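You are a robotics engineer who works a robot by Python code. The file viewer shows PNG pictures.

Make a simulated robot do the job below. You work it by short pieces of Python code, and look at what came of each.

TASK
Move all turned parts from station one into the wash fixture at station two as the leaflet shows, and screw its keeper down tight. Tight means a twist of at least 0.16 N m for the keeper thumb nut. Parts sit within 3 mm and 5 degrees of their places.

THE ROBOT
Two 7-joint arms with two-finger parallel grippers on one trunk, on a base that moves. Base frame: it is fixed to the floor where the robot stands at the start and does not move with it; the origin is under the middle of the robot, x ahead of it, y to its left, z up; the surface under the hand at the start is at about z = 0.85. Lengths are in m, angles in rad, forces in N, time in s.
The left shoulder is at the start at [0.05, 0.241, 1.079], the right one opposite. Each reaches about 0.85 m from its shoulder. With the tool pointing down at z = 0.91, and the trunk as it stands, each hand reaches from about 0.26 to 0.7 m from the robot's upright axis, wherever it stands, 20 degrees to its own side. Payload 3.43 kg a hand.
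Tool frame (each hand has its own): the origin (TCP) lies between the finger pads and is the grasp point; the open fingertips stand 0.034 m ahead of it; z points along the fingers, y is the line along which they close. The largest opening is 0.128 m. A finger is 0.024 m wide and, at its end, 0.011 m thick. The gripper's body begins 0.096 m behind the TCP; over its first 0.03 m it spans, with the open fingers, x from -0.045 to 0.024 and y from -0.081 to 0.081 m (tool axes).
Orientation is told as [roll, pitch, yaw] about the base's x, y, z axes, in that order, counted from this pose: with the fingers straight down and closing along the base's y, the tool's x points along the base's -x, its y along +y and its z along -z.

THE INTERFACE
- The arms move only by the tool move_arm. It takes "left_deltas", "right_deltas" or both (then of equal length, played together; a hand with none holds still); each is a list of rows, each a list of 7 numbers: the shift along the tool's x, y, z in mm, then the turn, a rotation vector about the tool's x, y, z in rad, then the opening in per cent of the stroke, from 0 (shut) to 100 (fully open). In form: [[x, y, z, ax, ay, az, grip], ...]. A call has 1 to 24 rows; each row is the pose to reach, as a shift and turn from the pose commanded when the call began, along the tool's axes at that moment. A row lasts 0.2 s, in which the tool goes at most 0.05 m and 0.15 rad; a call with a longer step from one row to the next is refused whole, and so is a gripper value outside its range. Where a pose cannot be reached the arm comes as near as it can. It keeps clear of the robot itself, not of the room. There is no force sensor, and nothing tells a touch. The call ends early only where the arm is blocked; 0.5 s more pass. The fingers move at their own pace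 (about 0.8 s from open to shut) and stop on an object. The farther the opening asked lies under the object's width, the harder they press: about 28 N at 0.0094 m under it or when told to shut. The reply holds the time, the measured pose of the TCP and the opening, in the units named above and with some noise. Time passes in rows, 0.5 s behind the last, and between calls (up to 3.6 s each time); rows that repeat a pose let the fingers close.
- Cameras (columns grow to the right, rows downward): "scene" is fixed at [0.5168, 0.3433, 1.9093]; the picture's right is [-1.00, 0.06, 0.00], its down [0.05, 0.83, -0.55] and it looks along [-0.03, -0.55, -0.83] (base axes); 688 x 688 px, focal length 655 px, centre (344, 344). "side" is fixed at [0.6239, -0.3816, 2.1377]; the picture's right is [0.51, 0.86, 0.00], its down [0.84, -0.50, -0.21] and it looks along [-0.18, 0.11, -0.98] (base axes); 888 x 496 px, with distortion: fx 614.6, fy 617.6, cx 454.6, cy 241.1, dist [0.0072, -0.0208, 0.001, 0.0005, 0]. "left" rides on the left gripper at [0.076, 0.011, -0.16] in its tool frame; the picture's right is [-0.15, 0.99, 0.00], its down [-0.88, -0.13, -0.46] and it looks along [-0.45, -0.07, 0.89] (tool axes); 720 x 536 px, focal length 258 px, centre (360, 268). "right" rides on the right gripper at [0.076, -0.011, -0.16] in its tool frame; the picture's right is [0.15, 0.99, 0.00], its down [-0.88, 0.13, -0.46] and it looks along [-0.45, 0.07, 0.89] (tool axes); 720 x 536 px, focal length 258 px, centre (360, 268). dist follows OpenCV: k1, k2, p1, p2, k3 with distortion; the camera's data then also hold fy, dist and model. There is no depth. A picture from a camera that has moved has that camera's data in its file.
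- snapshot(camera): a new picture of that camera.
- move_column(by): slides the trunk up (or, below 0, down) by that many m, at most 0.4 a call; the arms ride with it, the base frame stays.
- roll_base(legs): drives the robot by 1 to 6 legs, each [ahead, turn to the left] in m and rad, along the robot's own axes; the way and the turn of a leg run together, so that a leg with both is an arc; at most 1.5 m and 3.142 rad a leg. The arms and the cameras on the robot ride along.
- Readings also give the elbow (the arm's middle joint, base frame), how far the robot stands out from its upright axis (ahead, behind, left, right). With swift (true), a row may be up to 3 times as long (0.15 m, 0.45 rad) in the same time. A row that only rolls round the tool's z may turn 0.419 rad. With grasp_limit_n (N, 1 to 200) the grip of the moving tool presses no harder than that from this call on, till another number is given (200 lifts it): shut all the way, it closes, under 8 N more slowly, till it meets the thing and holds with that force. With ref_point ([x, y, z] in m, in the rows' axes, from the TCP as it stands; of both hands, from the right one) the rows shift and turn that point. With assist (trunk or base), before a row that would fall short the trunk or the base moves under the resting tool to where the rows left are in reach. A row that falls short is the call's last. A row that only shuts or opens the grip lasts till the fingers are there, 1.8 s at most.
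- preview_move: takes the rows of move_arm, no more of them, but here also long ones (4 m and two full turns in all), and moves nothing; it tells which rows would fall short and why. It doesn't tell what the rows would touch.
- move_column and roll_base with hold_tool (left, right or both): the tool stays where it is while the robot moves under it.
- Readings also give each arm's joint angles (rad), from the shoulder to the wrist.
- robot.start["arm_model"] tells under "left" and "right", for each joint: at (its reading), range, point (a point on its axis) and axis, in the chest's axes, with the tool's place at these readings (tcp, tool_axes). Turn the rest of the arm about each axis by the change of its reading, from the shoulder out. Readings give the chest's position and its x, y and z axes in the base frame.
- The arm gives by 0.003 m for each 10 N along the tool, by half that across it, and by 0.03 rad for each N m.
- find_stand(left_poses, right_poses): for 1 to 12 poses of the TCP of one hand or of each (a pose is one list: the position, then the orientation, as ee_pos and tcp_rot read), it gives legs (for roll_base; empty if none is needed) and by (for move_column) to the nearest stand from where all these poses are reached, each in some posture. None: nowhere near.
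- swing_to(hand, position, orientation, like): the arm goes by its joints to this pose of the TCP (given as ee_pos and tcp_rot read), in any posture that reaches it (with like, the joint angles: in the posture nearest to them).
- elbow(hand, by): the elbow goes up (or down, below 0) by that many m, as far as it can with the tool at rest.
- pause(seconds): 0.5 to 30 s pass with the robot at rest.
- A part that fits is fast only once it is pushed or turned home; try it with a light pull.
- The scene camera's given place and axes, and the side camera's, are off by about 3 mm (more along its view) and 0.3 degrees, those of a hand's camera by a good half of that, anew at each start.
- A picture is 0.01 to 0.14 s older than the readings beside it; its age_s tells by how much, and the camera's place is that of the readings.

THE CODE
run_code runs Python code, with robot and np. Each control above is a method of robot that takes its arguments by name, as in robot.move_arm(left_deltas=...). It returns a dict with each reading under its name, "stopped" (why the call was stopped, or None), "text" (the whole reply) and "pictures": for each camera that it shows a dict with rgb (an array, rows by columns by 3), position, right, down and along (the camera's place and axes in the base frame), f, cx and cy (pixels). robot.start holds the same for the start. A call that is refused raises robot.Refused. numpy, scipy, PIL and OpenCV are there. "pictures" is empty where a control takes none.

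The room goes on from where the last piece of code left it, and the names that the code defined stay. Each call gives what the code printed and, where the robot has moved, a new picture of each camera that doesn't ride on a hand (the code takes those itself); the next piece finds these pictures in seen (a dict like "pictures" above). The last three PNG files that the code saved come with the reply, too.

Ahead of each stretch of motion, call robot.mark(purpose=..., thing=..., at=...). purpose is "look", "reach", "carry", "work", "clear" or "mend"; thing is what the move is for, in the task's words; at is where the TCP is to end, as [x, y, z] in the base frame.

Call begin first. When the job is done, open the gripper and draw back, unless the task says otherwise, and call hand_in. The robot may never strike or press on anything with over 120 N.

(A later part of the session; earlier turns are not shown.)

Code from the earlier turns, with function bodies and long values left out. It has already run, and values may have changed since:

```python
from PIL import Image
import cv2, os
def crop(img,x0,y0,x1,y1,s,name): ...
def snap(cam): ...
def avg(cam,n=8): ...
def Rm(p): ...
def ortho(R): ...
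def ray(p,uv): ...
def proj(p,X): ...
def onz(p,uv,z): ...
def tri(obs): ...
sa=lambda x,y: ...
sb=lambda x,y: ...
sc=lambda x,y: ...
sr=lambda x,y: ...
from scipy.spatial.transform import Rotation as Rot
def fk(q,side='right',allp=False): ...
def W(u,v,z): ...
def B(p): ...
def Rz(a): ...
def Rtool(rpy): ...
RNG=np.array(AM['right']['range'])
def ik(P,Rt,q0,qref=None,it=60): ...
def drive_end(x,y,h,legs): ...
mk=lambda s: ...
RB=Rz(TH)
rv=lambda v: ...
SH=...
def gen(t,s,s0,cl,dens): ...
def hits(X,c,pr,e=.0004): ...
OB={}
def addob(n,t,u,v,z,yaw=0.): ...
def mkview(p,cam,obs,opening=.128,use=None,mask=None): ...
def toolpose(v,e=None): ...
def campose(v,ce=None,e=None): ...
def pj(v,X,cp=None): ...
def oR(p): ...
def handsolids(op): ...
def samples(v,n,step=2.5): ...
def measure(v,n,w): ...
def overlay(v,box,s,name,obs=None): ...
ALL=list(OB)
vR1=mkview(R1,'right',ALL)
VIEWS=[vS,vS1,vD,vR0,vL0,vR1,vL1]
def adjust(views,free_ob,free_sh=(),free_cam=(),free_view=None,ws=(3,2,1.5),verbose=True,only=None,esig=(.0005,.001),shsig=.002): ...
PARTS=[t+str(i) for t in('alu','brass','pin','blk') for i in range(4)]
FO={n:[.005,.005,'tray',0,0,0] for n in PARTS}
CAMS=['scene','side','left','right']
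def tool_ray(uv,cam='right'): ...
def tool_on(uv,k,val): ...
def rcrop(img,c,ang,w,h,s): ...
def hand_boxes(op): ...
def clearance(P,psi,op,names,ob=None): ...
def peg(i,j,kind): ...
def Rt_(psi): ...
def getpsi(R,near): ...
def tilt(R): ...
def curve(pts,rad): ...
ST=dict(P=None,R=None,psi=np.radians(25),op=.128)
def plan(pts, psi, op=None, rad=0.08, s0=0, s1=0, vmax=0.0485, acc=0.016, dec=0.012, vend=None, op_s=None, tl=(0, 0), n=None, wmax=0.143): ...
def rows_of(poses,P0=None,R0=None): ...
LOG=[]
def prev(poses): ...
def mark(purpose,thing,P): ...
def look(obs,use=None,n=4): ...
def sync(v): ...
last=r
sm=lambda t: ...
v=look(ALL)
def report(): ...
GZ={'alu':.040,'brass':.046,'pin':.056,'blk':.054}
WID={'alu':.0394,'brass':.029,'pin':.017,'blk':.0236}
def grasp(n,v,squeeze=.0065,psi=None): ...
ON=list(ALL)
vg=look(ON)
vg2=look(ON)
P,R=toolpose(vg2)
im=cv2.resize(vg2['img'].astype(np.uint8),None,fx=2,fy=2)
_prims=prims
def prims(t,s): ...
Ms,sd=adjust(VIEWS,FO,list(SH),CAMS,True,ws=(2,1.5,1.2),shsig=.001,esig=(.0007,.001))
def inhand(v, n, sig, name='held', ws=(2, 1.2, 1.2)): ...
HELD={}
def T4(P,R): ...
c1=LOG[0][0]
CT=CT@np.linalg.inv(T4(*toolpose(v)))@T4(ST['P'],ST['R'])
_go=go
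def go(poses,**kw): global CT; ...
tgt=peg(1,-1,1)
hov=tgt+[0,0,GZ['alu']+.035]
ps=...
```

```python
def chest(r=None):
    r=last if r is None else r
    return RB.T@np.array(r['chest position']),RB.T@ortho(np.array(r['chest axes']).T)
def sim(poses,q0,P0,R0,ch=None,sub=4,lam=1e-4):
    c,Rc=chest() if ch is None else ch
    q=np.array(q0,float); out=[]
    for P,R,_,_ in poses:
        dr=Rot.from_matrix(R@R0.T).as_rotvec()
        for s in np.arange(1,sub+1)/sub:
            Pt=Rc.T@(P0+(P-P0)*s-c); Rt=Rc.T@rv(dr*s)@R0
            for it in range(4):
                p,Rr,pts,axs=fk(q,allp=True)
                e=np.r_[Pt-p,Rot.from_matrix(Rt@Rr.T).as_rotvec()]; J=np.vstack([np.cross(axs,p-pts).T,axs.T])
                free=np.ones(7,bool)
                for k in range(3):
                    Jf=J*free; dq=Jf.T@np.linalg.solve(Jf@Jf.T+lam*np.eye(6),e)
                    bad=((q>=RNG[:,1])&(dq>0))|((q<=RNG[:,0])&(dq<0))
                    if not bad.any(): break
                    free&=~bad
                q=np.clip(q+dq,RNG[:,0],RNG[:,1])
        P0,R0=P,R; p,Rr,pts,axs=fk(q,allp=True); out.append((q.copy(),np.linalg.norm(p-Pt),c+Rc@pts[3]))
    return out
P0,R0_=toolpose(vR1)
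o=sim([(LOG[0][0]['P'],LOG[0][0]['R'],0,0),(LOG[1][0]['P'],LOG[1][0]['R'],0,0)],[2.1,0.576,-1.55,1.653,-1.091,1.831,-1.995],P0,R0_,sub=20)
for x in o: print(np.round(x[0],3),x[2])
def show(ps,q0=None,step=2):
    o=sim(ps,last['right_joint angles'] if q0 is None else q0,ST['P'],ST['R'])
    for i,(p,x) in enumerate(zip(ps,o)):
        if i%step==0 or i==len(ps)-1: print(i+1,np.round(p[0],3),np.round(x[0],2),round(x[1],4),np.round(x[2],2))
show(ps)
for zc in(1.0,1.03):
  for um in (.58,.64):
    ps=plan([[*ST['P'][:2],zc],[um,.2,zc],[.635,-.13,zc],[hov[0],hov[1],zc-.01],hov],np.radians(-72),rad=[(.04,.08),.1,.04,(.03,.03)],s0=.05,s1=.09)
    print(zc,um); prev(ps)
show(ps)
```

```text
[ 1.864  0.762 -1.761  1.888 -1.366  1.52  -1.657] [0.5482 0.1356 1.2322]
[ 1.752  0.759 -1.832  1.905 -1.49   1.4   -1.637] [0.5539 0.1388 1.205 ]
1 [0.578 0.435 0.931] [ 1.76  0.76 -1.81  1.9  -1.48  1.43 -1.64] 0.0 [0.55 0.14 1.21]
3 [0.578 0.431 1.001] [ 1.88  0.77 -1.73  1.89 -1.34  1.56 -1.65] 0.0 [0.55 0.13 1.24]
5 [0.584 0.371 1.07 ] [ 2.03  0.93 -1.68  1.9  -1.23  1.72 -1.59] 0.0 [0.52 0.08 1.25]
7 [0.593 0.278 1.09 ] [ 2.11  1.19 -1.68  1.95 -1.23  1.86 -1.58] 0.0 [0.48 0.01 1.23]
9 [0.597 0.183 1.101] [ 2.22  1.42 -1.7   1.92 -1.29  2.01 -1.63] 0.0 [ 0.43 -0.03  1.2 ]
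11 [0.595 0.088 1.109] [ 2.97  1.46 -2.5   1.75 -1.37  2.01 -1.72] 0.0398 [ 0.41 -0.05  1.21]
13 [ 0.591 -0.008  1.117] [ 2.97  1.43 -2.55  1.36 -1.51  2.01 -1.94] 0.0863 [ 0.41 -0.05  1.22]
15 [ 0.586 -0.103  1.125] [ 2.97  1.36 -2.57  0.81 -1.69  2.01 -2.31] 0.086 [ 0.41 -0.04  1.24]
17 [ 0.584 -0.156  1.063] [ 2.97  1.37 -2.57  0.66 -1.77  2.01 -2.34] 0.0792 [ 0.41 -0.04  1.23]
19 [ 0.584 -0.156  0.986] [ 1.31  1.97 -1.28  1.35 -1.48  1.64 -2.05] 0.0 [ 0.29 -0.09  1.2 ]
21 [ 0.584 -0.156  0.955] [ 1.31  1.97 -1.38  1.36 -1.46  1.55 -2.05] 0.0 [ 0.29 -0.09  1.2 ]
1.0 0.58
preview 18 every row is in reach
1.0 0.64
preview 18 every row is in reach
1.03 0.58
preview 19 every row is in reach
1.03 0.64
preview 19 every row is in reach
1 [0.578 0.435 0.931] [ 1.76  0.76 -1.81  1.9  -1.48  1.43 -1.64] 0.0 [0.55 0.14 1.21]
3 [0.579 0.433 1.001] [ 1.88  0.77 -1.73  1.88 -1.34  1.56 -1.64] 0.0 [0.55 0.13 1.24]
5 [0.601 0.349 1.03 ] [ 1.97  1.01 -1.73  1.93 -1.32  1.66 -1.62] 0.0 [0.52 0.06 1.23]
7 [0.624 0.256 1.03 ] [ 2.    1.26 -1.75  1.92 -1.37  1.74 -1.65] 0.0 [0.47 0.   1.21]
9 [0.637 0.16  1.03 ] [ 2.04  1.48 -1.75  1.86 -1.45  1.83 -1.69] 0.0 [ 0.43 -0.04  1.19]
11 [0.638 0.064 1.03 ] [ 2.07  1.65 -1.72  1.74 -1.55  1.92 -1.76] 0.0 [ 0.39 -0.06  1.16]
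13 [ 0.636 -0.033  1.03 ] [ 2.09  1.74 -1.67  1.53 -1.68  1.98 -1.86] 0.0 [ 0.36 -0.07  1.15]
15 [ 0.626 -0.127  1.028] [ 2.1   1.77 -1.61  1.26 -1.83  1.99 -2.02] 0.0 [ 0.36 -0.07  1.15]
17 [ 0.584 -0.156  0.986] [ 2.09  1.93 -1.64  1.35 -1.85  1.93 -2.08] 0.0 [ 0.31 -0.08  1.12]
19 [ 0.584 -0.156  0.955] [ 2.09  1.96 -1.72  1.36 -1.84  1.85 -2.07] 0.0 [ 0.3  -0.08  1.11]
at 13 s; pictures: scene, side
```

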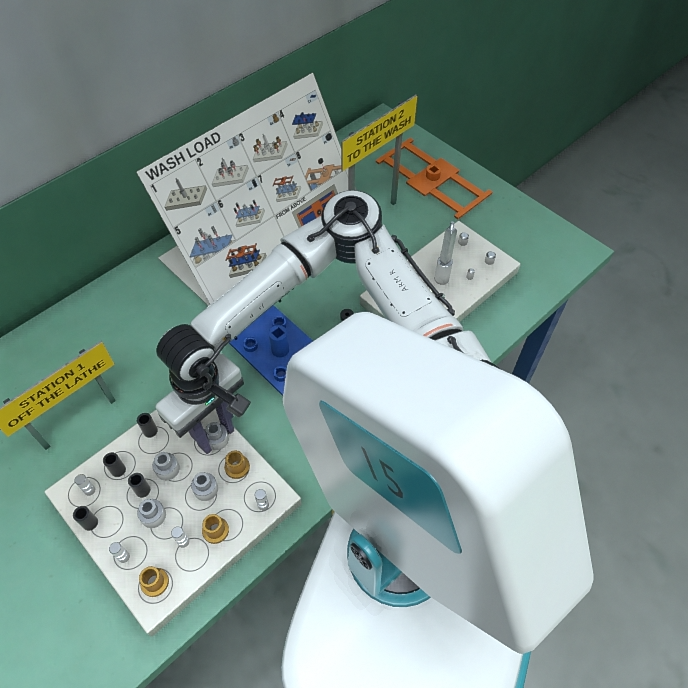

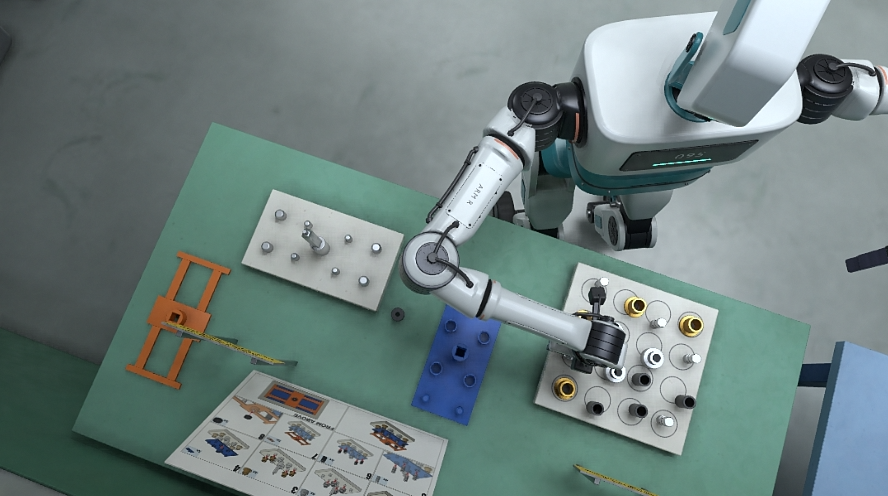

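```python
_hb=hand_boxes; CARRY=[None]
def hand_boxes(op):
    b=_hb(op)
    if CARRY[0] is not None: b=b+[(0,0,CARRY[0][0],CARRY[0][0],CARRY[0][1])]
    return b
def pathclear(ps,names,skip0=0.0,skip1=0.0):
    best=(1,None,None); prevp=(ST['P'],None,ST['op'],ST['psi'])
    for p in ps:
        for a in(.25,.5,.75,1):
            P=prevp[0]+(p[0]-prevp[0])*a
            if np.linalg.norm(P-ST['P'])<skip0 or np.linalg.norm(P-ps[-1][0])<skip1: continue
            c=clearance(P,prevp[3]+(p[3]-prevp[3])*a,max(p[2],prevp[2]) ,names)
            if c[0]<best[0]: best=(round(c[0],4),c[1],np.round(P,3))
        prevp=p
    return best
CARRY[0]=(.02,.039)
zc=1.005
ps=plan([[*ST['P'][:2],zc],[.615,.2,zc+.005],[.635,-.135,zc],[hov[0],hov[1],zc-.015],hov],np.radians(-72),rad=[(.035,.08),.15,(.07,.025),(.025,.02)],s0=.05,s1=.08)
print(pathclear(ps,[n for n in ON if n!='tray'])); show(ps,step=1); pr=prev(ps)
if 'every row' in pr['text']:
    mark('carry','stepped aluminium part',tgt+[0,0,.04])
    go(ps)
    for i in range(3):
        p=snap('right'); print(p['position'],p['right'],p['along'],p['age_s'])
    vh=look(ON)
    Ms,_=adjust([vh],{},(),(),True,ws=(4,3,2),esig=(.002,.002))
    P,R=toolpose(vh); print(vh['e']*1000,(P-ST['P'])*1000,tilt(R)); print(CT[:3,3],tilt(CT[:3,:3]))
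    overlay(vh,(0,0,720,400),2,'a.png')
```

```text
(np.float64(0.0188), 'fix', array([ 0.585, -0.156,  0.97 ]))
1 [0.578 0.435 0.931] [ 1.76  0.76 -1.81  1.9  -1.48  1.43 -1.64] 0.0 [0.55 0.14 1.21]
2 [0.578 0.435 0.958] [ 1.81  0.77 -1.78  1.9  -1.42  1.48 -1.65] 0.0 [0.55 0.14 1.22]
3 [0.581 0.419 0.995] [ 1.88  0.81 -1.74  1.91 -1.36  1.55 -1.66] 0.0 [0.54 0.12 1.23]
4 [0.588 0.373 1.006] [ 1.92  0.96 -1.75  1.96 -1.35  1.59 -1.64] 0.0 [0.53 0.08 1.23]
5 [0.595 0.326 1.007] [ 1.94  1.1  -1.76  2.   -1.36  1.63 -1.63] 0.0 [0.5  0.04 1.22]
6 [0.602 0.278 1.008] [ 1.96  1.24 -1.77  2.02 -1.38  1.67 -1.62] 0.0 [0.48 0.01 1.21]
7 [0.608 0.231 1.008] [ 1.99  1.38 -1.77  2.01 -1.41  1.72 -1.63] 0.0 [ 0.45 -0.02  1.2 ]
8 [0.613 0.183 1.009] [ 2.    1.5  -1.77  1.99 -1.44  1.77 -1.66] 0.0 [ 0.42 -0.04  1.18]
9 [0.618 0.135 1.009] [ 2.02  1.6  -1.76  1.94 -1.49  1.82 -1.69] 0.0 [ 0.4  -0.06  1.17]
10 [0.621 0.087 1.008] [ 2.03  1.68 -1.74  1.86 -1.53  1.86 -1.72] 0.0 [ 0.38 -0.07  1.16]
11 [0.625 0.04  1.008] [ 2.04  1.74 -1.72  1.77 -1.59  1.89 -1.76] 0.0 [ 0.36 -0.07  1.15]
12 [ 0.627 -0.008  1.007] [ 2.04  1.78 -1.7   1.66 -1.64  1.91 -1.8 ] 0.0 [ 0.35 -0.08  1.14]
13 [ 0.63  -0.056  1.006] [ 2.04  1.79 -1.68  1.51 -1.7   1.92 -1.85] 0.0 [ 0.35 -0.08  1.14]
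14 [ 0.631 -0.104  1.005] [ 2.04  1.79 -1.65  1.35 -1.76  1.91 -1.93] 0.0 [ 0.35 -0.08  1.14]
15 [ 0.615 -0.143  0.999] [ 2.04  1.83 -1.62  1.27 -1.81  1.91 -2.05] 0.0 [ 0.34 -0.08  1.14]
16 [ 0.588 -0.155  0.985] [ 2.03  1.92 -1.62  1.34 -1.82  1.9  -2.07] 0.0 [ 0.31 -0.08  1.13]
17 [ 0.584 -0.156  0.965] [ 2.03  1.95 -1.67  1.36 -1.81  1.85 -2.07] 0.0 [ 0.3  -0.08  1.12]
18 [ 0.584 -0.156  0.955] [ 2.03  1.96 -1.7   1.36 -1.81  1.82 -2.07] 0.0 [ 0.3  -0.08  1.12]
preview 18 every row is in reach
t=17.0 rows=18 stop=None at=[ 0.5822 -0.1567  0.9545] err_mm=[-1.9 -0.4 -0.9] open=0.0397 q=[1.829, 1.963, -1.621, 1.37, -1.705, 1.738, -2.049] elbow=[ 0.29 -0.09  1.15]
[ 0.2901 -0.4751  1.1139] [ 0.9181 -0.3965 -0.0023] [-0.1815 -0.4151 -0.8915] 0.027
[ 0.2901 -0.4751  1.1139] [ 0.9181 -0.3965 -0.0023] [-0.1815 -0.4151 -0.8915] 0.027
[ 0.2901 -0.4751  1.1139] [ 0.9181 -0.3965 -0.0023] [-0.1815 -0.4151 -0.8915] 0.027
w 4 n 283 mad 0.522
w 3 n 273 mad 0.399
w 2 n 272 mad 0.327
[-0.4644 -1.5239  2.0651  1.8095 -1.0592  0.5041] [-1.5456 -0.9064  0.3369] [0.0038 0.0025]
[ 0.5833 -0.156   0.9543] [ 0.0025 -0.0013]
at 17 s; pictures: scene, side, a.png
```

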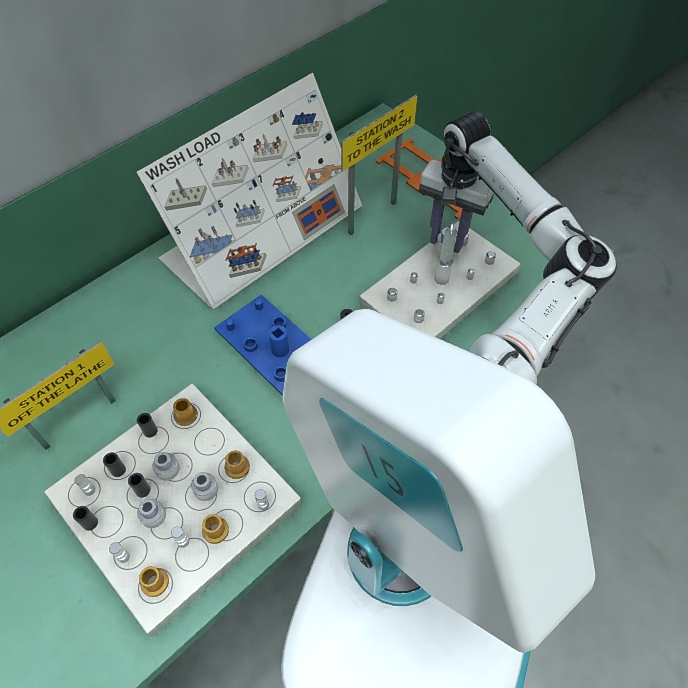

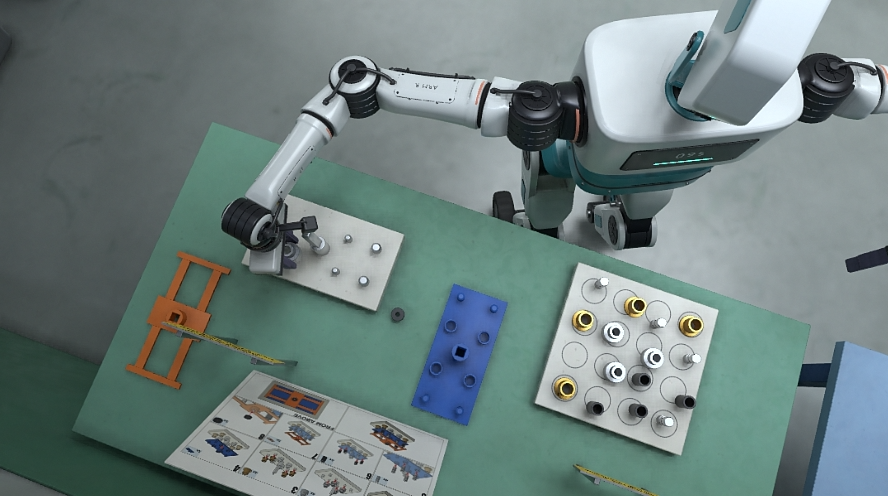

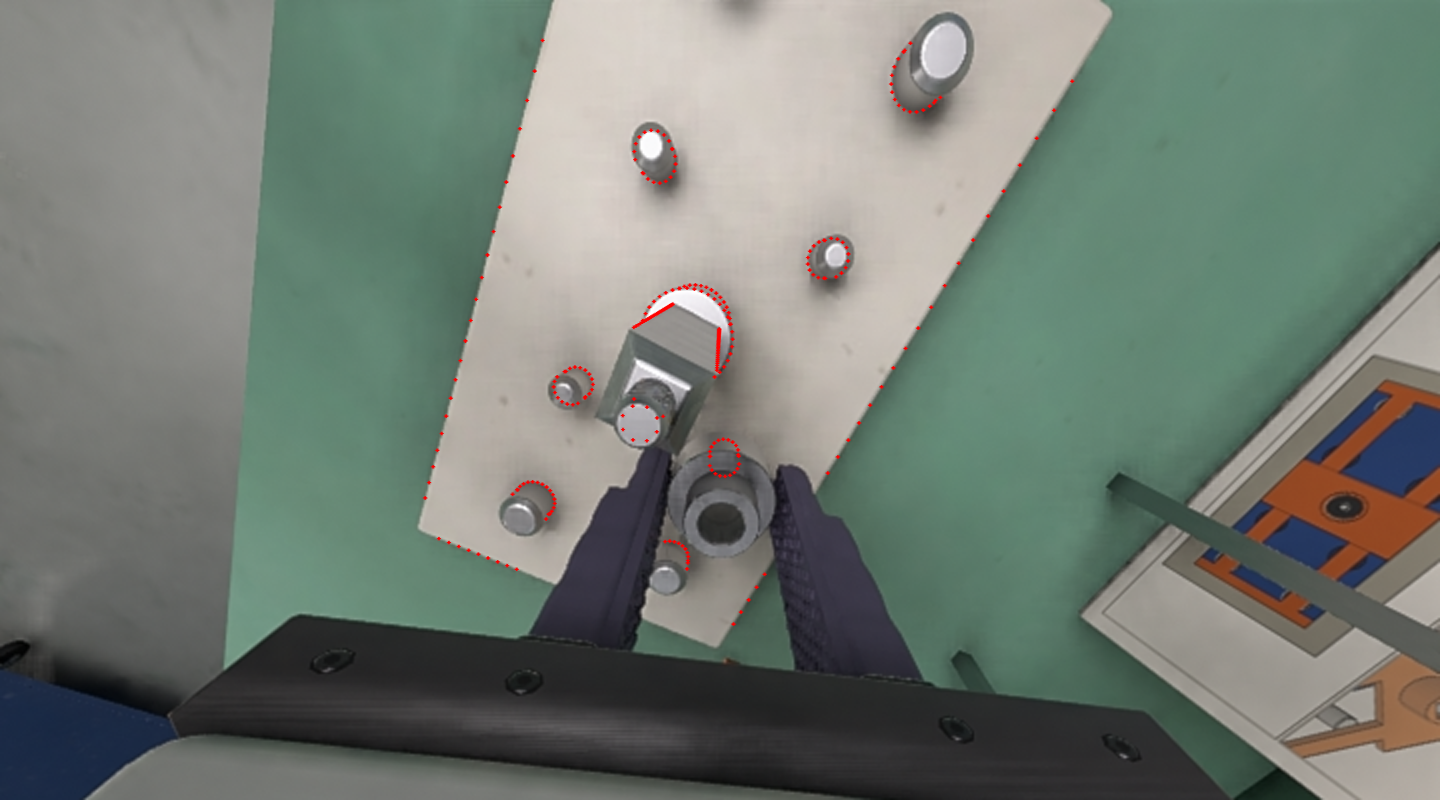

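```python
SH['fix'].update(ph=.016,pt=.020,t1=.0033,t2=.0063,hs=.141,h2=.147,s2=.005,rs=.003)
def prims(t,s):
    g=lambda k:s[k]
    if t=='fix':
        o=[('box',0,0,g('hu'),g('hv'),-g('t'),0,'t')]
        for i in(-1,1):
            for j in(-1,1):
                for b,r,tt in(('b1','r1','t1'),('b2','r2','t2')):
                    o+=[('cyl',i*g('a'),j*g(b),g(r),0,g('ph'),'tbs'),('cyl',i*g('a'),j*g(b),g(tt),g('ph'),g('pt'),'t')]
        return o+[('cyl',0,0,g('rp'),0,g('hp'),'tbs'),('box',0,0,g('sq'),g('sq'),g('hp'),g('hs'),'tv'),('box',0,0,g('s2'),g('s2'),g('hs'),g('h2'),'t'),('cyl',0,0,g('rs'),g('h2'),g('ht'),'ts')]
    o=_prims(t,s)
    if t=='tray': o[0]=('box',s['ou'],s['ov'])+o[0][3:]
    if t=='deck':
        o+=[('circ',i*g('a'),j*g('b2'),g('gt'),g('gz'),0) for i in(-1,1) for j in(-1,1)]
    return o
SH['deck'].update(gt=.0048,gz=.024)
def setheld(v):
    P,R=toolpose(v); Rw=R@HELD['R']; yaw=np.arctan2(Rw[1,0]-Rw[0,1],Rw[0,0]+Rw[1,1])
    tv=Rot.from_matrix(Rw@Rz(-yaw)).as_rotvec()
    OB['held']['p']=np.r_[P+R@HELD['p'],tv[:2],yaw]
setheld(vh); vh['obs']=ON+['held']; vh['use']=['fix']
S2=avg('scene'); vS2=mkview(S2,'scene',ON,use=['fix'])
mk_=np.zeros((688,688),np.uint8); cv2.fillPoly(mk_,[np.array([(415,150),(500,150),(500,215),(472,262),(425,255)]),np.array([(330,305),(385,305),(440,340),(440,400),(330,400)])],1); vS2['mask']=mk_>0
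VIEWS+= [vS2,vh]
adjust([vh],{},('fix',),(),True,ws=(5,4),esig=(.002,.002))
Ms,sd=adjust(VIEWS,FO,list(SH),CAMS,True,ws=(3,2,1.5,1.2),shsig=.001,esig=(.0007,.001))
report()
for q in VIEWS[3:]: print(q['cam'],np.round(q['e']*1000,2))
print(OB['tray']['p'],OB['fix']['p'])
inhand(vg2,'alu0',[.002,.002,0,0,0,0]) if 0 else None
setheld(vh); v2=inhand(vh,'alu0',[.001,.001,.0003,0,0,0])
print('part - peg',(OB['held']['p'][:3]-peg(1,-1,1))*1000)
overlay(vh,(200,0,560,330),4,'a.png',obs=['fix','held'])
```

```text
w 5 n 473 mad 0.357
w 4 n 481 mad 0.233
w 3 n 13175 mad 0.2
w 2 n 13062 mad 0.184
w 1.5 n 12986 mad 0.167
w 1.2 n 12905 mad 0.158
tray {'hu': 149.6, 'hv': 149.8, 't': 25.0, 'p': 68.1, 'r': 25.3, 'ou': -0.6, 'ov': -0.1}
alu {'r1': 19.6, 'h1': 24.2, 'r2': 12.4, 'h2': 41.6, 'rb': 7.6}
brass {'r1': 20.6, 'h1': 4.4, 'r2': 14.5, 'h2': 35.7, 'rb': 10.9}
blk {'r': 11.9, 'h': 45.0, 'rb': 8.0}
pin {'r': 8.5, 'h': 49.6}
fix {'hu': 84.6, 'hv': 149.7, 't': 25.0, 'a': 36.1, 'b1': 45.1, 'b2': 107.2, 'r1': 6.9, 'r2': 9.8, 'ph': 20.0, 'rp': 14.4, 'hp': 56.7, 'sq': 7.9, 'hs': 143.7, 'rs': 3.0, 'ht': 162.3, 'pt': 21.6, 't1': 3.9, 't2': 7.0, 'h2': 143.9, 's2': 4.5}
deck {'hu': 60.0, 'hv': 129.9, 't': 0.5, 'a': 36.1, 'b1': 45.1, 'b2': 107.1, 'rc': 12.9, 'rci': 9.3, 'hc': 13.0, 'rg': 7.8, 'hg': 20.2, 'rh': 16.8, 'hh': 58.3, 'sq': 8.2, 'gt': 4.8, 'gz': 22.6}
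keeper {'hu': 59.9, 'hv': 129.9, 't': 0.3, 'cv': 30.0, 'a0': 26.9, 'a1': 45.0, 'e': 12.0, 'rh': 16.8, 'hh': 19.6, 'sq': 8.2}
nut {'r': 13.4, 'h': 9.7, 'rb': 3.6}
scene [-0.16  0.54 -0.18 -3.99  0.48  2.21]
side [-0.05  1.59 -0.15  3.02 -1.34 -0.78]
left [ 0.79  0.01 -0.35  0.37  2.22  2.42]
right [-1.81  0.63  2.09 -0.47  3.    0.74]
right [-0.12  0.21 -0.3   0.24 -0.08 -0.13]
left [ 0.15 -0.03  0.21 -0.04  0.08 -0.21]
right [-0.33 -1.1   0.21 -1.18  1.11 -0.22]
left [-0.25  0.03 -0.15 -0.3  -0.26  0.34]
right [-0.01  1.06 -0.39 -0.83 -0.5   0.63]
right [ 0.55 -0.   -1.05  0.47 -1.06 -0.92]
scene [0. 0. 0. 0. 0. 0.]
right [-0.16 -0.47  1.17  0.48 -0.48  0.56]
[ 0.5509  0.5495  0.8801  0.      0.     -0.003 ] [ 0.5486 -0.1109  0.8801  0.      0.     -0.0025]
in hand mm [ 0.41  0.3  38.4 ] axis [-0.0023  0.0011 -1.    ] n 97 mad 0.34 sd [0.1, 0.14, 0.28]
part - peg [-1.6379  0.5243 36.3421]
at 17 s; pictures: a.png
```

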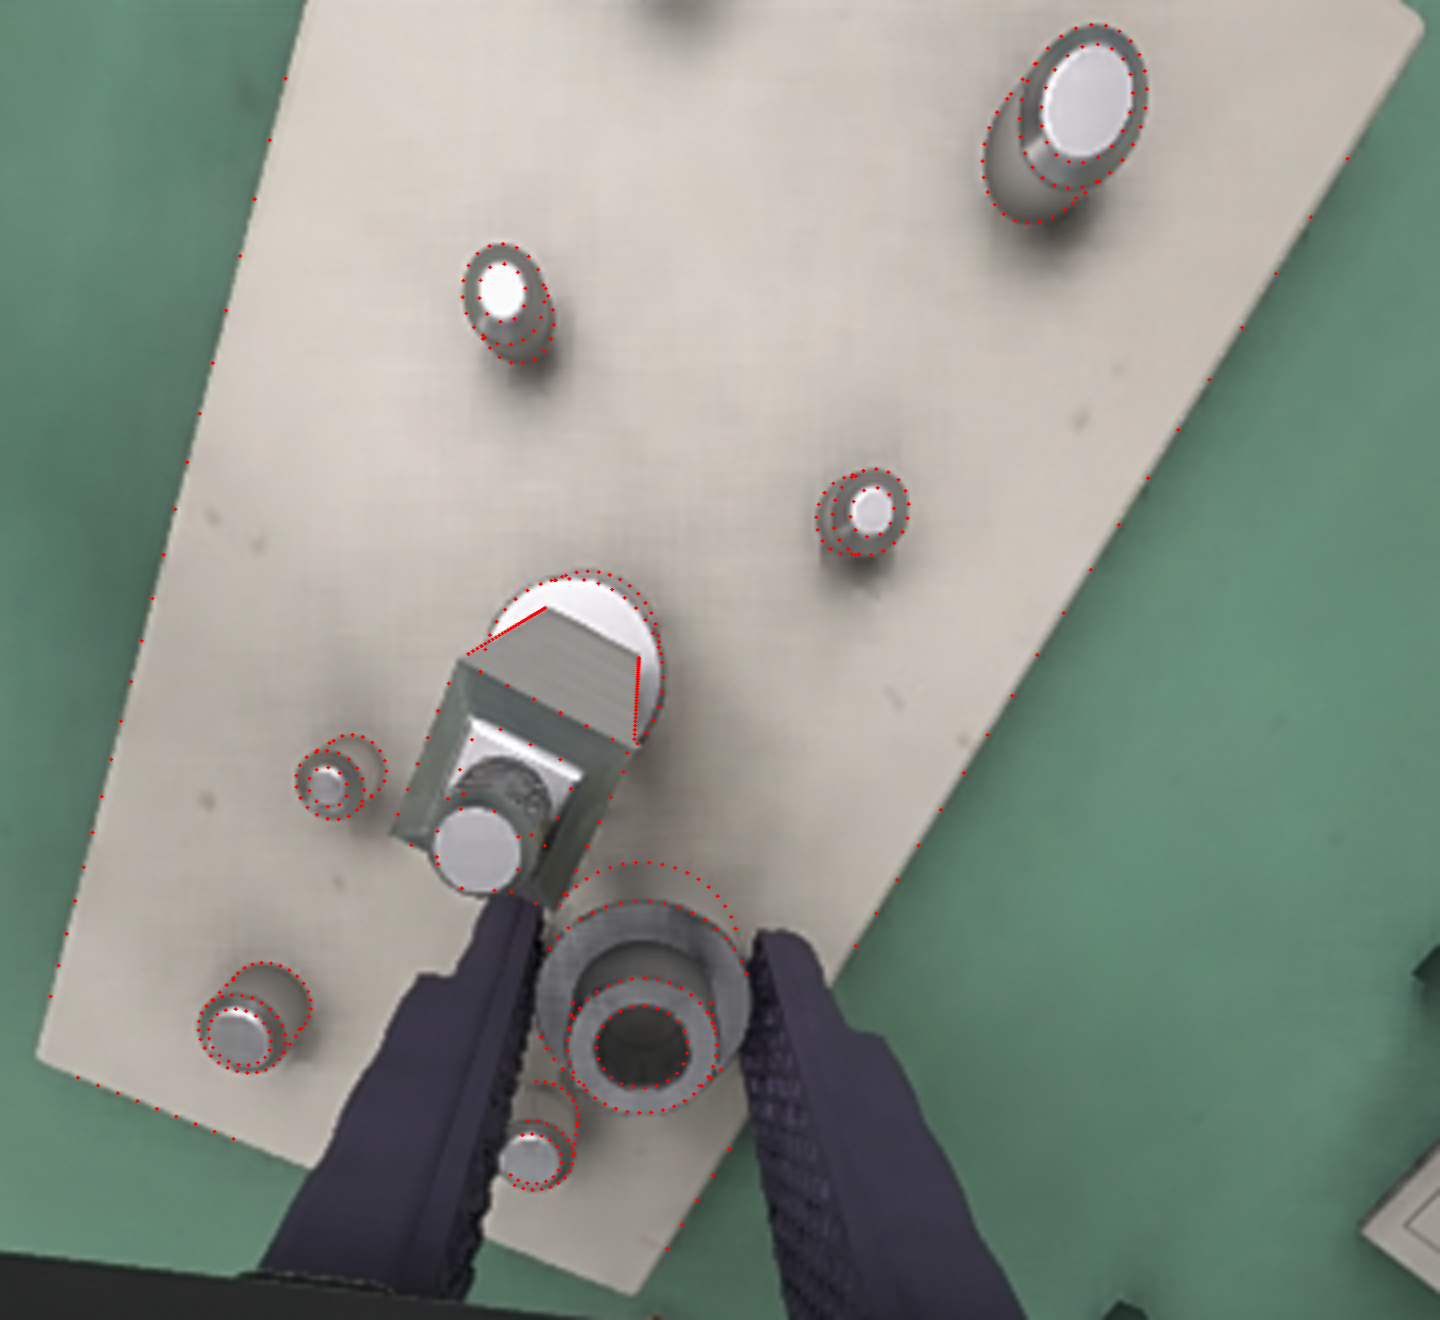

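```python
def track(v,tag=''):
    P,R=toolpose(v); d=(P-CT[:3,3])*1000; t=(tilt(R)-tilt(CT[:3,:3]))*1000
    dy=(getpsi(R,ST['psi'])-getpsi(CT[:3,:3],ST['psi']))*1000
    TR.append((tag,P,d,t,dy,last['right_joint angles'])); print('track',tag,np.round(d,2),np.round(t,1),round(dy,1),'e',np.round(v['e']*1000,1))
TR=[]
track(vh,'hover fix')
def blend(v,k):
    # take the command to stand between the measured pose (k=1) and the tracked command (k=0)
    P,R=toolpose(v); Pc,Rc=CT[:3,3],CT[:3,:3]
    R2=rv(k*Rot.from_matrix(R@Rc.T).as_rotvec())@Rc
    ST.update(P=Pc+k*(P-Pc),R=R2,psi=getpsi(R2,ST['psi']))
def lower(tgt,dz=-.0003,vend=None):
    R=Rt_(ST['psi']); P=tgt-R@HELD['p']+[0,0,dz]
    mid=P.copy(); mid[2]=ST['P'][2]-.3*(ST['P'][2]-P[2])
    return plan([mid,P],ST['psi'],rad=.006,acc=.008,dec=.005,vmax=.012)
blend(vh,.7)
ps=lower(peg(1,-1,1)); print([np.round(p[0],4) for p in ps])
go(ps)
vp=look(ON+['held'],use=['fix']); setheld(vp)
adjust([vp],{},(),(),True,ws=(4,2,1.2),esig=(.001,.0015)); track(vp,'seated')
setheld(vp); inhand(vp,'held',[.001,.001,.0005,0,0,0]); print('part - peg',(OB['held']['p'][:3]-peg(1,-1,1))*1000)
overlay(vp,(200,0,560,330),3,'a.png',obs=['fix','held'])
```

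```text
track hover fix [-0.47 -0.08  0.52] [-0.   4.3] 0.5 e [-0.2 -0.5  1.2  0.5 -0.5  0.6]
[array([ 0.5837, -0.1563,  0.9494]), array([ 0.5844, -0.1565,  0.9395]), array([ 0.5844, -0.1566,  0.9293]), array([ 0.5844, -0.1566,  0.9219]), array([ 0.5844, -0.1566,  0.9182])]
t=18.3 rows=5 stop=None at=[ 0.5844 -0.1569  0.919 ] err_mm=[ 0.  -0.3  0.8] open=0.0397 q=[1.812, 1.972, -1.724, 1.368, -1.677, 1.616, -2.047] elbow=[ 0.29 -0.09  1.14]
w 4 n 456 mad 0.902
w 2 n 434 mad 0.43
w 1.2 n 395 mad 0.313
track seated [-0.67 -0.38  2.05] [-1.2 -1.9] 1.6 e [ 1.5  0.2  1.5  1.3 -3.8 -0.4]
in hand mm [ 0.16  0.32 38.33] axis [-0.0023  0.0011 -1.    ] n 96 mad 0.29 sd [0.13, 0.19, 0.41]
part - peg [ 0.0516 -0.6005  1.4588]
at 18 s; pictures: scene, side, a.png
```

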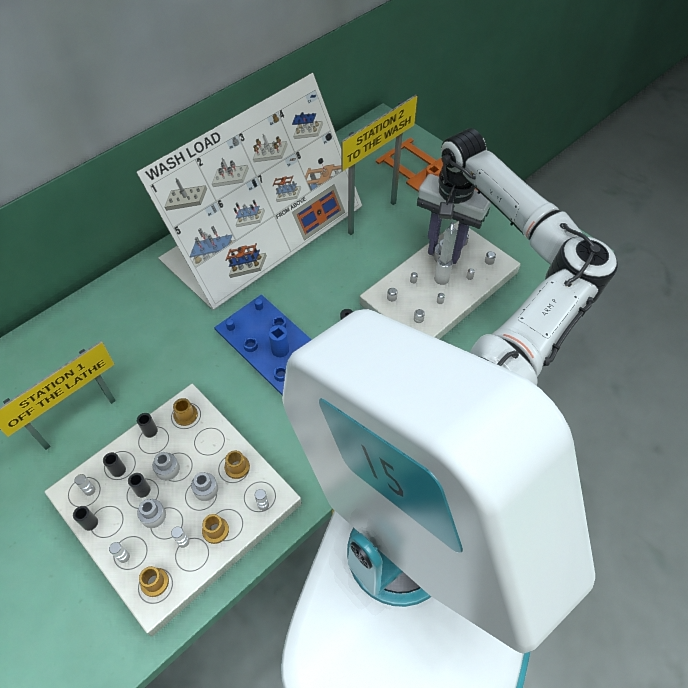

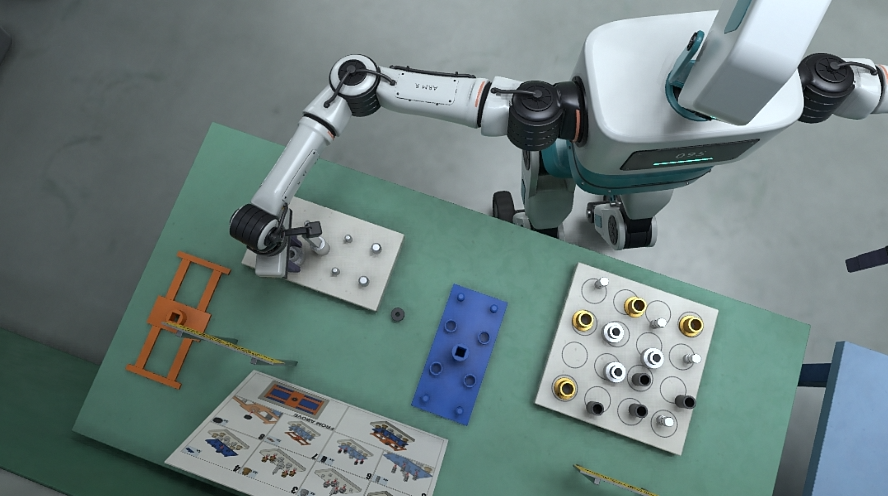

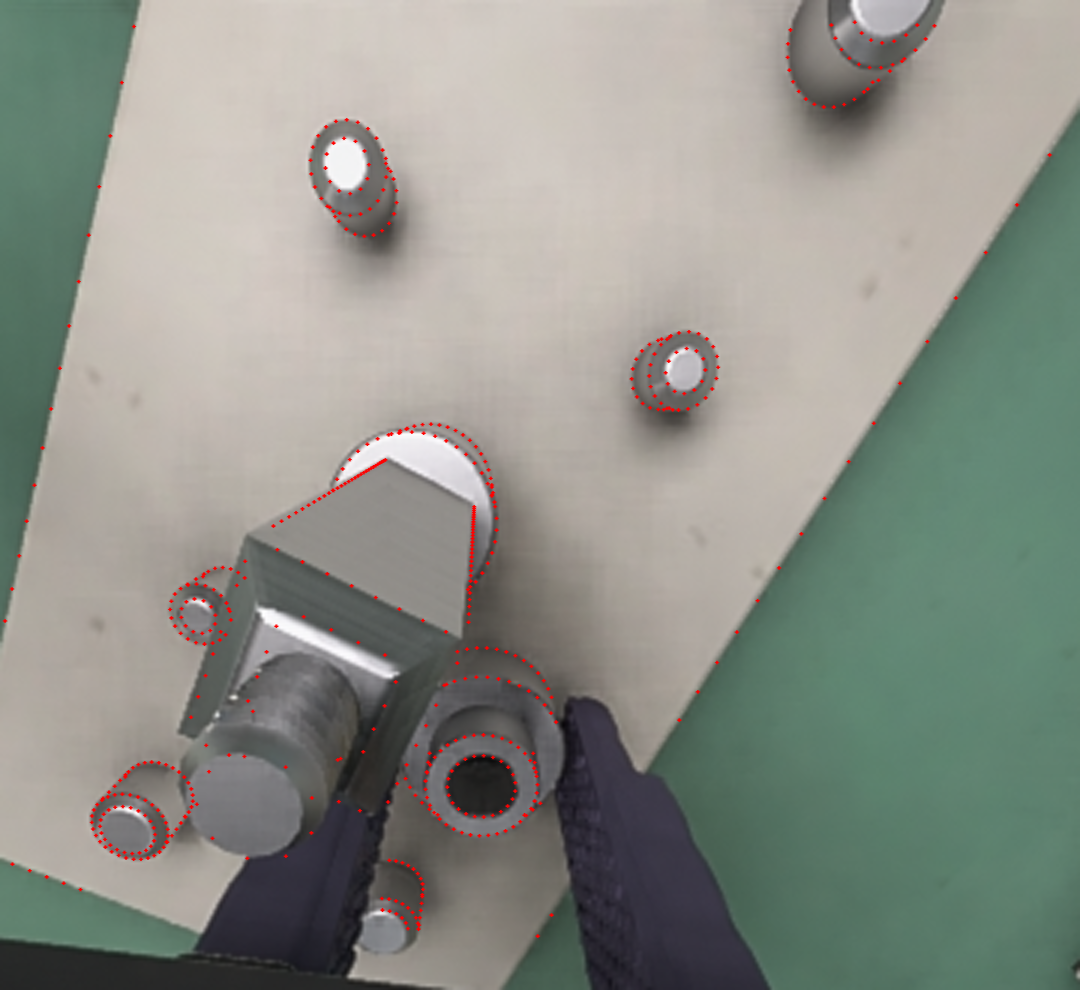

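```python
_p2=prims
def prims(t,s):
    o=_p2(t,s)
    if t=='fix': o[-1]=('cyl',0,0,s['rs'],s['h2'],s['h3'],'ts'); o.append(('cyl',0,0,s['r3'],s['h3'],s['ht'],'t'))
    return o
SH['fix'].update(hs=.1425,h2=.1455,s2=.0048,rs=.003,h3=.1615,r3=.0021,ht=.1625,rp=.015,hp=.056)
SH['deck'].update(t=.004,hc=.0165,hh=.0618,hg=.0225,gz=.0255); SH['keeper'].update(t=.004,hh=.0235); SH['nut']['h']=.012
for n in('deck','keeper','nut'): OB[n]['p'][2]=.8535
FO['fix'][2]=.002
FREEZE={('deck','t'),('keeper','t'),('tray','t'),('fix','t')}
_adj=adjust
class SHV(dict):
    # iterating gives only the sizes that may change
    pass
import inspect
def bundle(views,ws=(2,1.5,1.2),fo=None,sh=None,**kw):
    out=None
    for w in ws:
        keep={k:SH[k[0]][k[1]] for k in FREEZE}
        out=adjust(views,FO if fo is None else fo,list(SH) if sh is None else sh,CAMS,True,ws=(w,),shsig=.0007,esig=(.0007,.001),**kw)
        for k,x in keep.items(): SH[k[0]][k[1]]=x
    return out
OB['alu0f']=dict(t='alu',p=np.r_[peg(1,-1,1),0,0,0]); vp['obs']=ON+['alu0f']
OB['alu0h']=dict(t='alu',p=np.r_[peg(1,-1,1)+[-.0016,.0005,.0363],0,0,0]); vh['obs']=ON+['alu0h']
VIEWS.append(vp)
adjust([vh,vp],{},('fix',),(),True,ws=(8,5,3),esig=(.001,.001),shsig=.001)
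bundle(VIEWS); report(); print(OB['tray']['p'],OB['fix']['p'],OB['deck']['p'])
for q in VIEWS[3:]: print(q['cam'],np.round(q['e']*1000,2))
track(vh,'re'); TR.pop()
setheld(vp); inhand(vp,'alu0f',[.001,.001,.0005,0,0,0]); print('part - peg',(OB['held']['p'][:3]-peg(1,-1,1))*1000)
overlay(vp,(200,100,460,330),4,'a.png',obs=['fix','held'])
OB['alu0f']['p'][:3]=peg(1,-1,1); ON.append('alu0f')
CARRY[0]=None
n='alu3'; hv=OB[n]['p'][:3].copy(); hv[2]=.975
def release(op): return [(ST['P'].copy(),ST['R'].copy(),op,ST['psi'])]
P=ST['P']
ps=release(.050)+plan([[P[0],P[1],.985],[.635,-.135,1.0],[.61,.22,1.01],[hv[0],hv[1],1.015],hv],np.radians(-30),op=.050,rad=[(.025,.025),(.02,.07),.15,(.08,.03)],s0=.07,s1=.03)
print(pathclear(ps,[m for m in ON if m!='tray'],skip0=.04)); show(ps,step=3); pr=prev(ps)
```

```text
w 8 n 1013 mad 0.397
w 5 n 1000 mad 0.252
w 3 n 1006 mad 0.205
w 2 n 13376 mad 0.189
w 1.5 n 13245 mad 0.182
w 1.2 n 12950 mad 0.173
tray {'hu': 149.4, 'hv': 149.6, 't': 25.0, 'p': 68.0, 'r': 25.3, 'ou': -0.5, 'ov': -0.1}
alu {'r1': 19.6, 'h1': 24.2, 'r2': 12.4, 'h2': 41.5, 'rb': 7.6}
brass {'r1': 20.6, 'h1': 4.4, 'r2': 14.5, 'h2': 35.6, 'rb': 10.9}
blk {'r': 11.9, 'h': 44.9, 'rb': 8.0}
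pin {'r': 8.5, 'h': 49.5}
fix {'hu': 84.6, 'hv': 149.8, 't': 25.0, 'a': 36.1, 'b1': 45.0, 'b2': 107.3, 'r1': 6.9, 'r2': 9.8, 'ph': 20.1, 'rp': 14.4, 'hp': 55.1, 'sq': 8.0, 'hs': 143.4, 'rs': 3.0, 'ht': 162.3, 'pt': 21.7, 't1': 3.9, 't2': 7.0, 'h2': 144.6, 's2': 4.5, 'h3': 162.3, 'r3': 3.0}
deck {'hu': 60.1, 'hv': 129.7, 't': 4.0, 'a': 36.1, 'b1': 45.0, 'b2': 107.1, 'rc': 12.8, 'rci': 9.3, 'hc': 17.9, 'rg': 7.7, 'hg': 22.5, 'rh': 16.8, 'hh': 63.1, 'sq': 8.2, 'gt': 4.8, 'gz': 27.3}
keeper {'hu': 59.9, 'hv': 130.0, 't': 4.0, 'cv': 30.0, 'a0': 26.9, 'a1': 45.0, 'e': 11.9, 'rh': 16.7, 'hh': 23.7, 'sq': 8.1}
nut {'r': 13.4, 'h': 13.9, 'rb': 3.6}
scene [-0.28  0.78 -0.34 -4.35  0.26  1.15]
side [ 0.47  2.25  0.03  2.07 -1.34 -1.27]
left [ 0.69 -0.62 -1.29  0.64  1.72  1.56]
right [-1.62  0.84  1.09 -0.42  3.15 -0.32]
[ 0.5507  0.5494  0.8815  0.      0.     -0.0039] [ 0.548  -0.1108  0.8804  0.      0.     -0.0034] [0.6552 0.2287 0.8536 0.     0.     1.5672]
right [-0.02  0.5  -0.32  0.85 -0.05 -0.37]
left [ 0.3  -0.01  0.19 -0.11  0.05 -0.13]
right [-0.33 -1.13  0.11 -1.52  0.97 -0.16]
left [-0.33 -0.01  0.03 -0.1  -0.22  0.21]
right [-0.09  0.91 -0.41 -0.8  -0.37  0.78]
right [ 0.45 -0.12 -0.99  0.49 -0.98 -0.88]
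scene [0. 0. 0. 0. 0. 0.]
right [-0.9  -0.49  0.69  0.11 -0.22  0.78]
right [ 0.9   0.21  0.73  0.58 -0.09 -0.36]
track re [-2.7   0.35 36.52] [2.1 6.3] 0.8 e [-0.9 -0.5  0.7  0.1 -0.2  0.8]
in hand mm [-0.05  0.62 38.11] axis [-0.0023  0.0011 -1.    ] n 93 mad 0.3 sd [0.13, 0.19, 0.41]
part - peg [ 0.2925 -0.9123  0.6021]
(np.float64(0.0122), 'alu0f', array([ 0.589, -0.154,  0.966]))
1 [ 0.584 -0.157  0.918] [ 1.81  1.97 -1.73  1.37 -1.67  1.61 -2.04] 0.0 [ 0.29 -0.09  1.14]
4 [ 0.604 -0.148  0.991] [ 1.81  1.88 -1.52  1.31 -1.71  1.82 -2.03] 0.0 [ 0.32 -0.09  1.16]
7 [ 0.627 -0.017  1.003] [ 1.82  1.8  -1.55  1.65 -1.61  1.84 -1.72] 0.0 [ 0.34 -0.08  1.16]
10 [0.616 0.127 1.007] [ 1.82  1.62 -1.57  1.95 -1.49  1.8  -1.4 ] 0.0 [ 0.39 -0.06  1.17]
13 [0.599 0.27  1.01 ] [ 1.8   1.28 -1.58  2.04 -1.41  1.73 -1.1 ] 0.0 [0.48 0.   1.2 ]
16 [0.574 0.413 1.013] [ 1.78  0.83 -1.58  1.93 -1.38  1.66 -0.93] 0.0 [0.55 0.12 1.22]
19 [0.549 0.552 1.012] [ 1.76  0.39 -1.58  1.62 -1.39  1.63 -0.93] 0.0 [0.56 0.25 1.23]
22 [0.541 0.592 0.975] [ 1.7   0.26 -1.62  1.52 -1.44  1.56 -0.93] 0.0 [0.56 0.29 1.21]
preview 22 every row is in reach
at 18 s; pictures: scene, side, a.png
```

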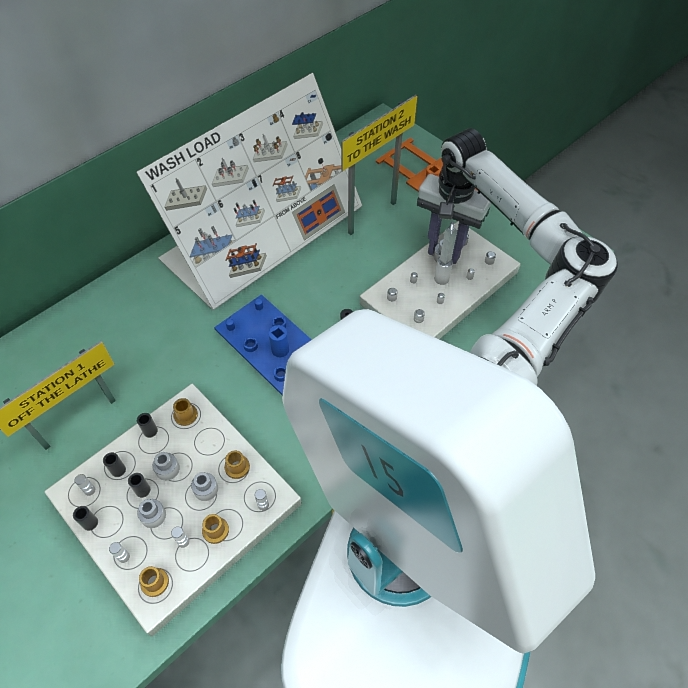

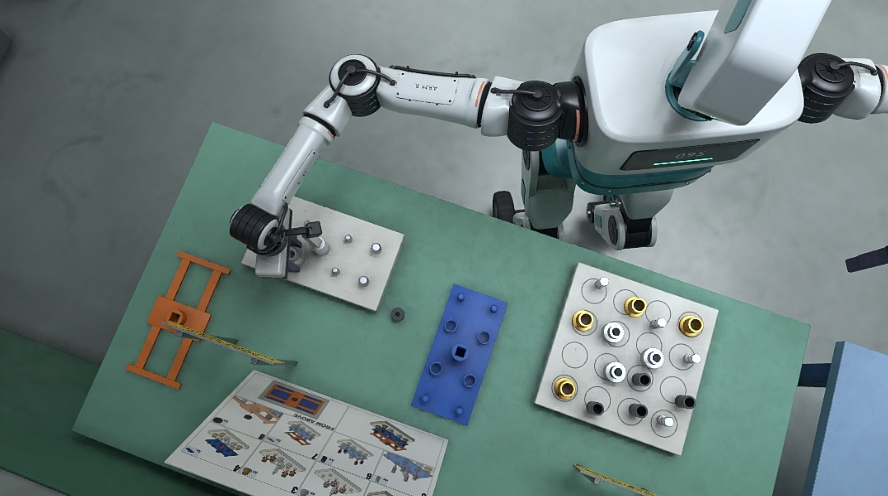

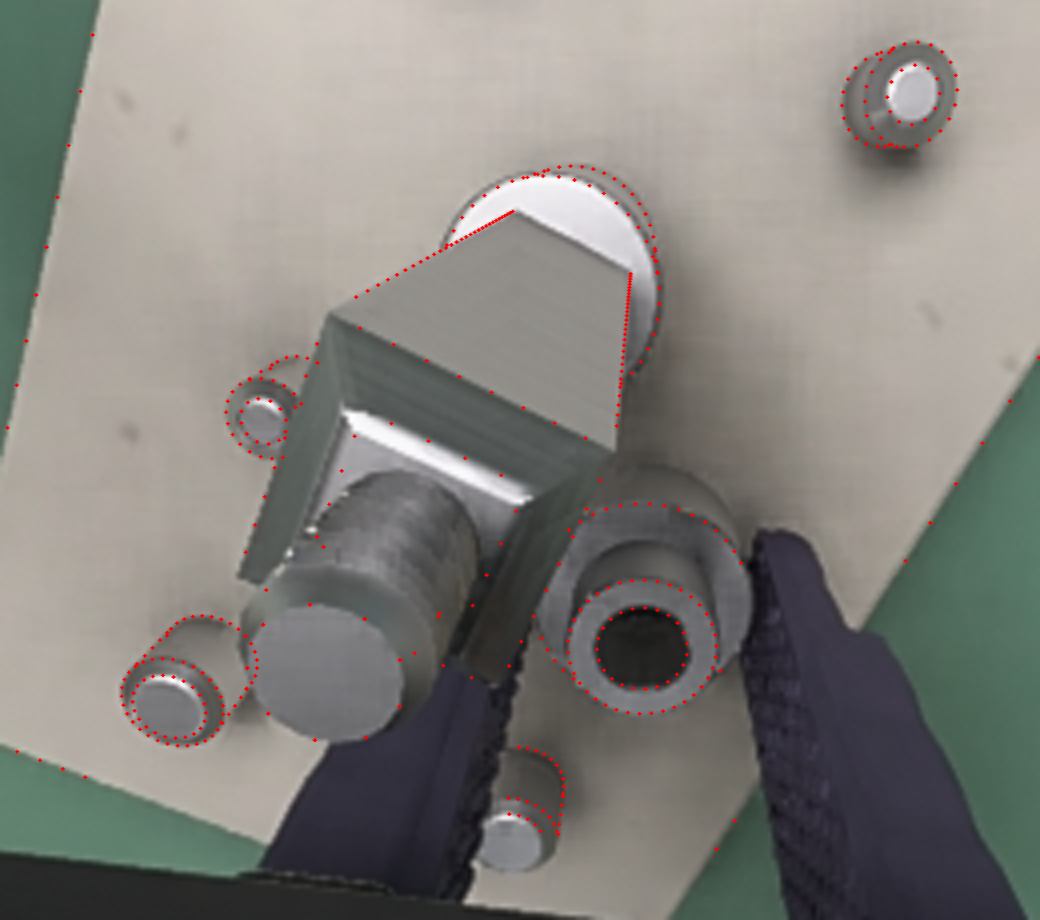

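```python
SH['fix'].update(rs=.004,h3=.161,hs=.1425,h2=.145,s2=.005)
adjust([vh,vp],{},('fix',),(),None,ws=(3,2),shsig=.0005,verbose=False); print({k:round(float(x)*1000,1) for k,x in SH['fix'].items()})
def ptgt(n): return OB[n]['p'][:3]+[0,0,GZ[OB[n]['t']]]
mark('clear','stepped aluminium part',ST['P']+[0,0,.06])
def over_tray(n,tag=''):
    v=look(ON,use=[m for m in ON if m in PARTS or m in('tray',)])
    adjust([v],{},(),(),True,ws=(4,2),esig=(.001,.0015),verbose=False)
    p0=OB[n]['p'].copy()
    Ms,_=adjust([v],{n:[.001,.001,0,0,0,0]},(),(),True,ws=(1.5,1.2),esig=(.001,.0015))
    print(n,'shift',np.round((OB[n]['p']-p0)[:2]*1000,2)); track(v,'hover '+n); return v
mark('reach','stepped aluminium part',ptgt(n))
go(ps); v=over_tray(n); VIEWS.append(v)
overlay(v,(100,0,620,330),2,'a.png')
```

```text
{'hu': 84.5, 'hv': 149.7, 't': 25.0, 'a': 36.1, 'b1': 45.1, 'b2': 107.4, 'r1': 6.9, 'r2': 9.9, 'ph': 19.7, 'rp': 14.3, 'hp': 55.0, 'sq': 8.0, 'hs': 143.3, 'rs': 4.0, 'ht': 162.3, 'pt': 21.7, 't1': 3.8, 't2': 7.0, 'h2': 145.5, 's2': 4.8, 'h3': 160.7, 'r3': 3.0}
t=23.5 rows=22 stop=None at=[0.5401 0.5915 0.9746] err_mm=[-1.  -0.4 -0.4] open=0.0496 q=[1.698, 0.26, -1.607, 1.52, -1.449, 1.58, -0.918] elbow=[0.56 0.29 1.21]
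w 1.5 n 1307 mad 0.201
w 1.2 n 1277 mad 0.191
alu3 shift [-0.15 -0.08]
track hover alu3 [-3.14 -0.49 -0.82] [-4.4  1.3] -3.6 e [-1.2 -0.1  0.  -1.3 -0.4  0.3]
at 24 s; pictures: scene, side, a.png
```

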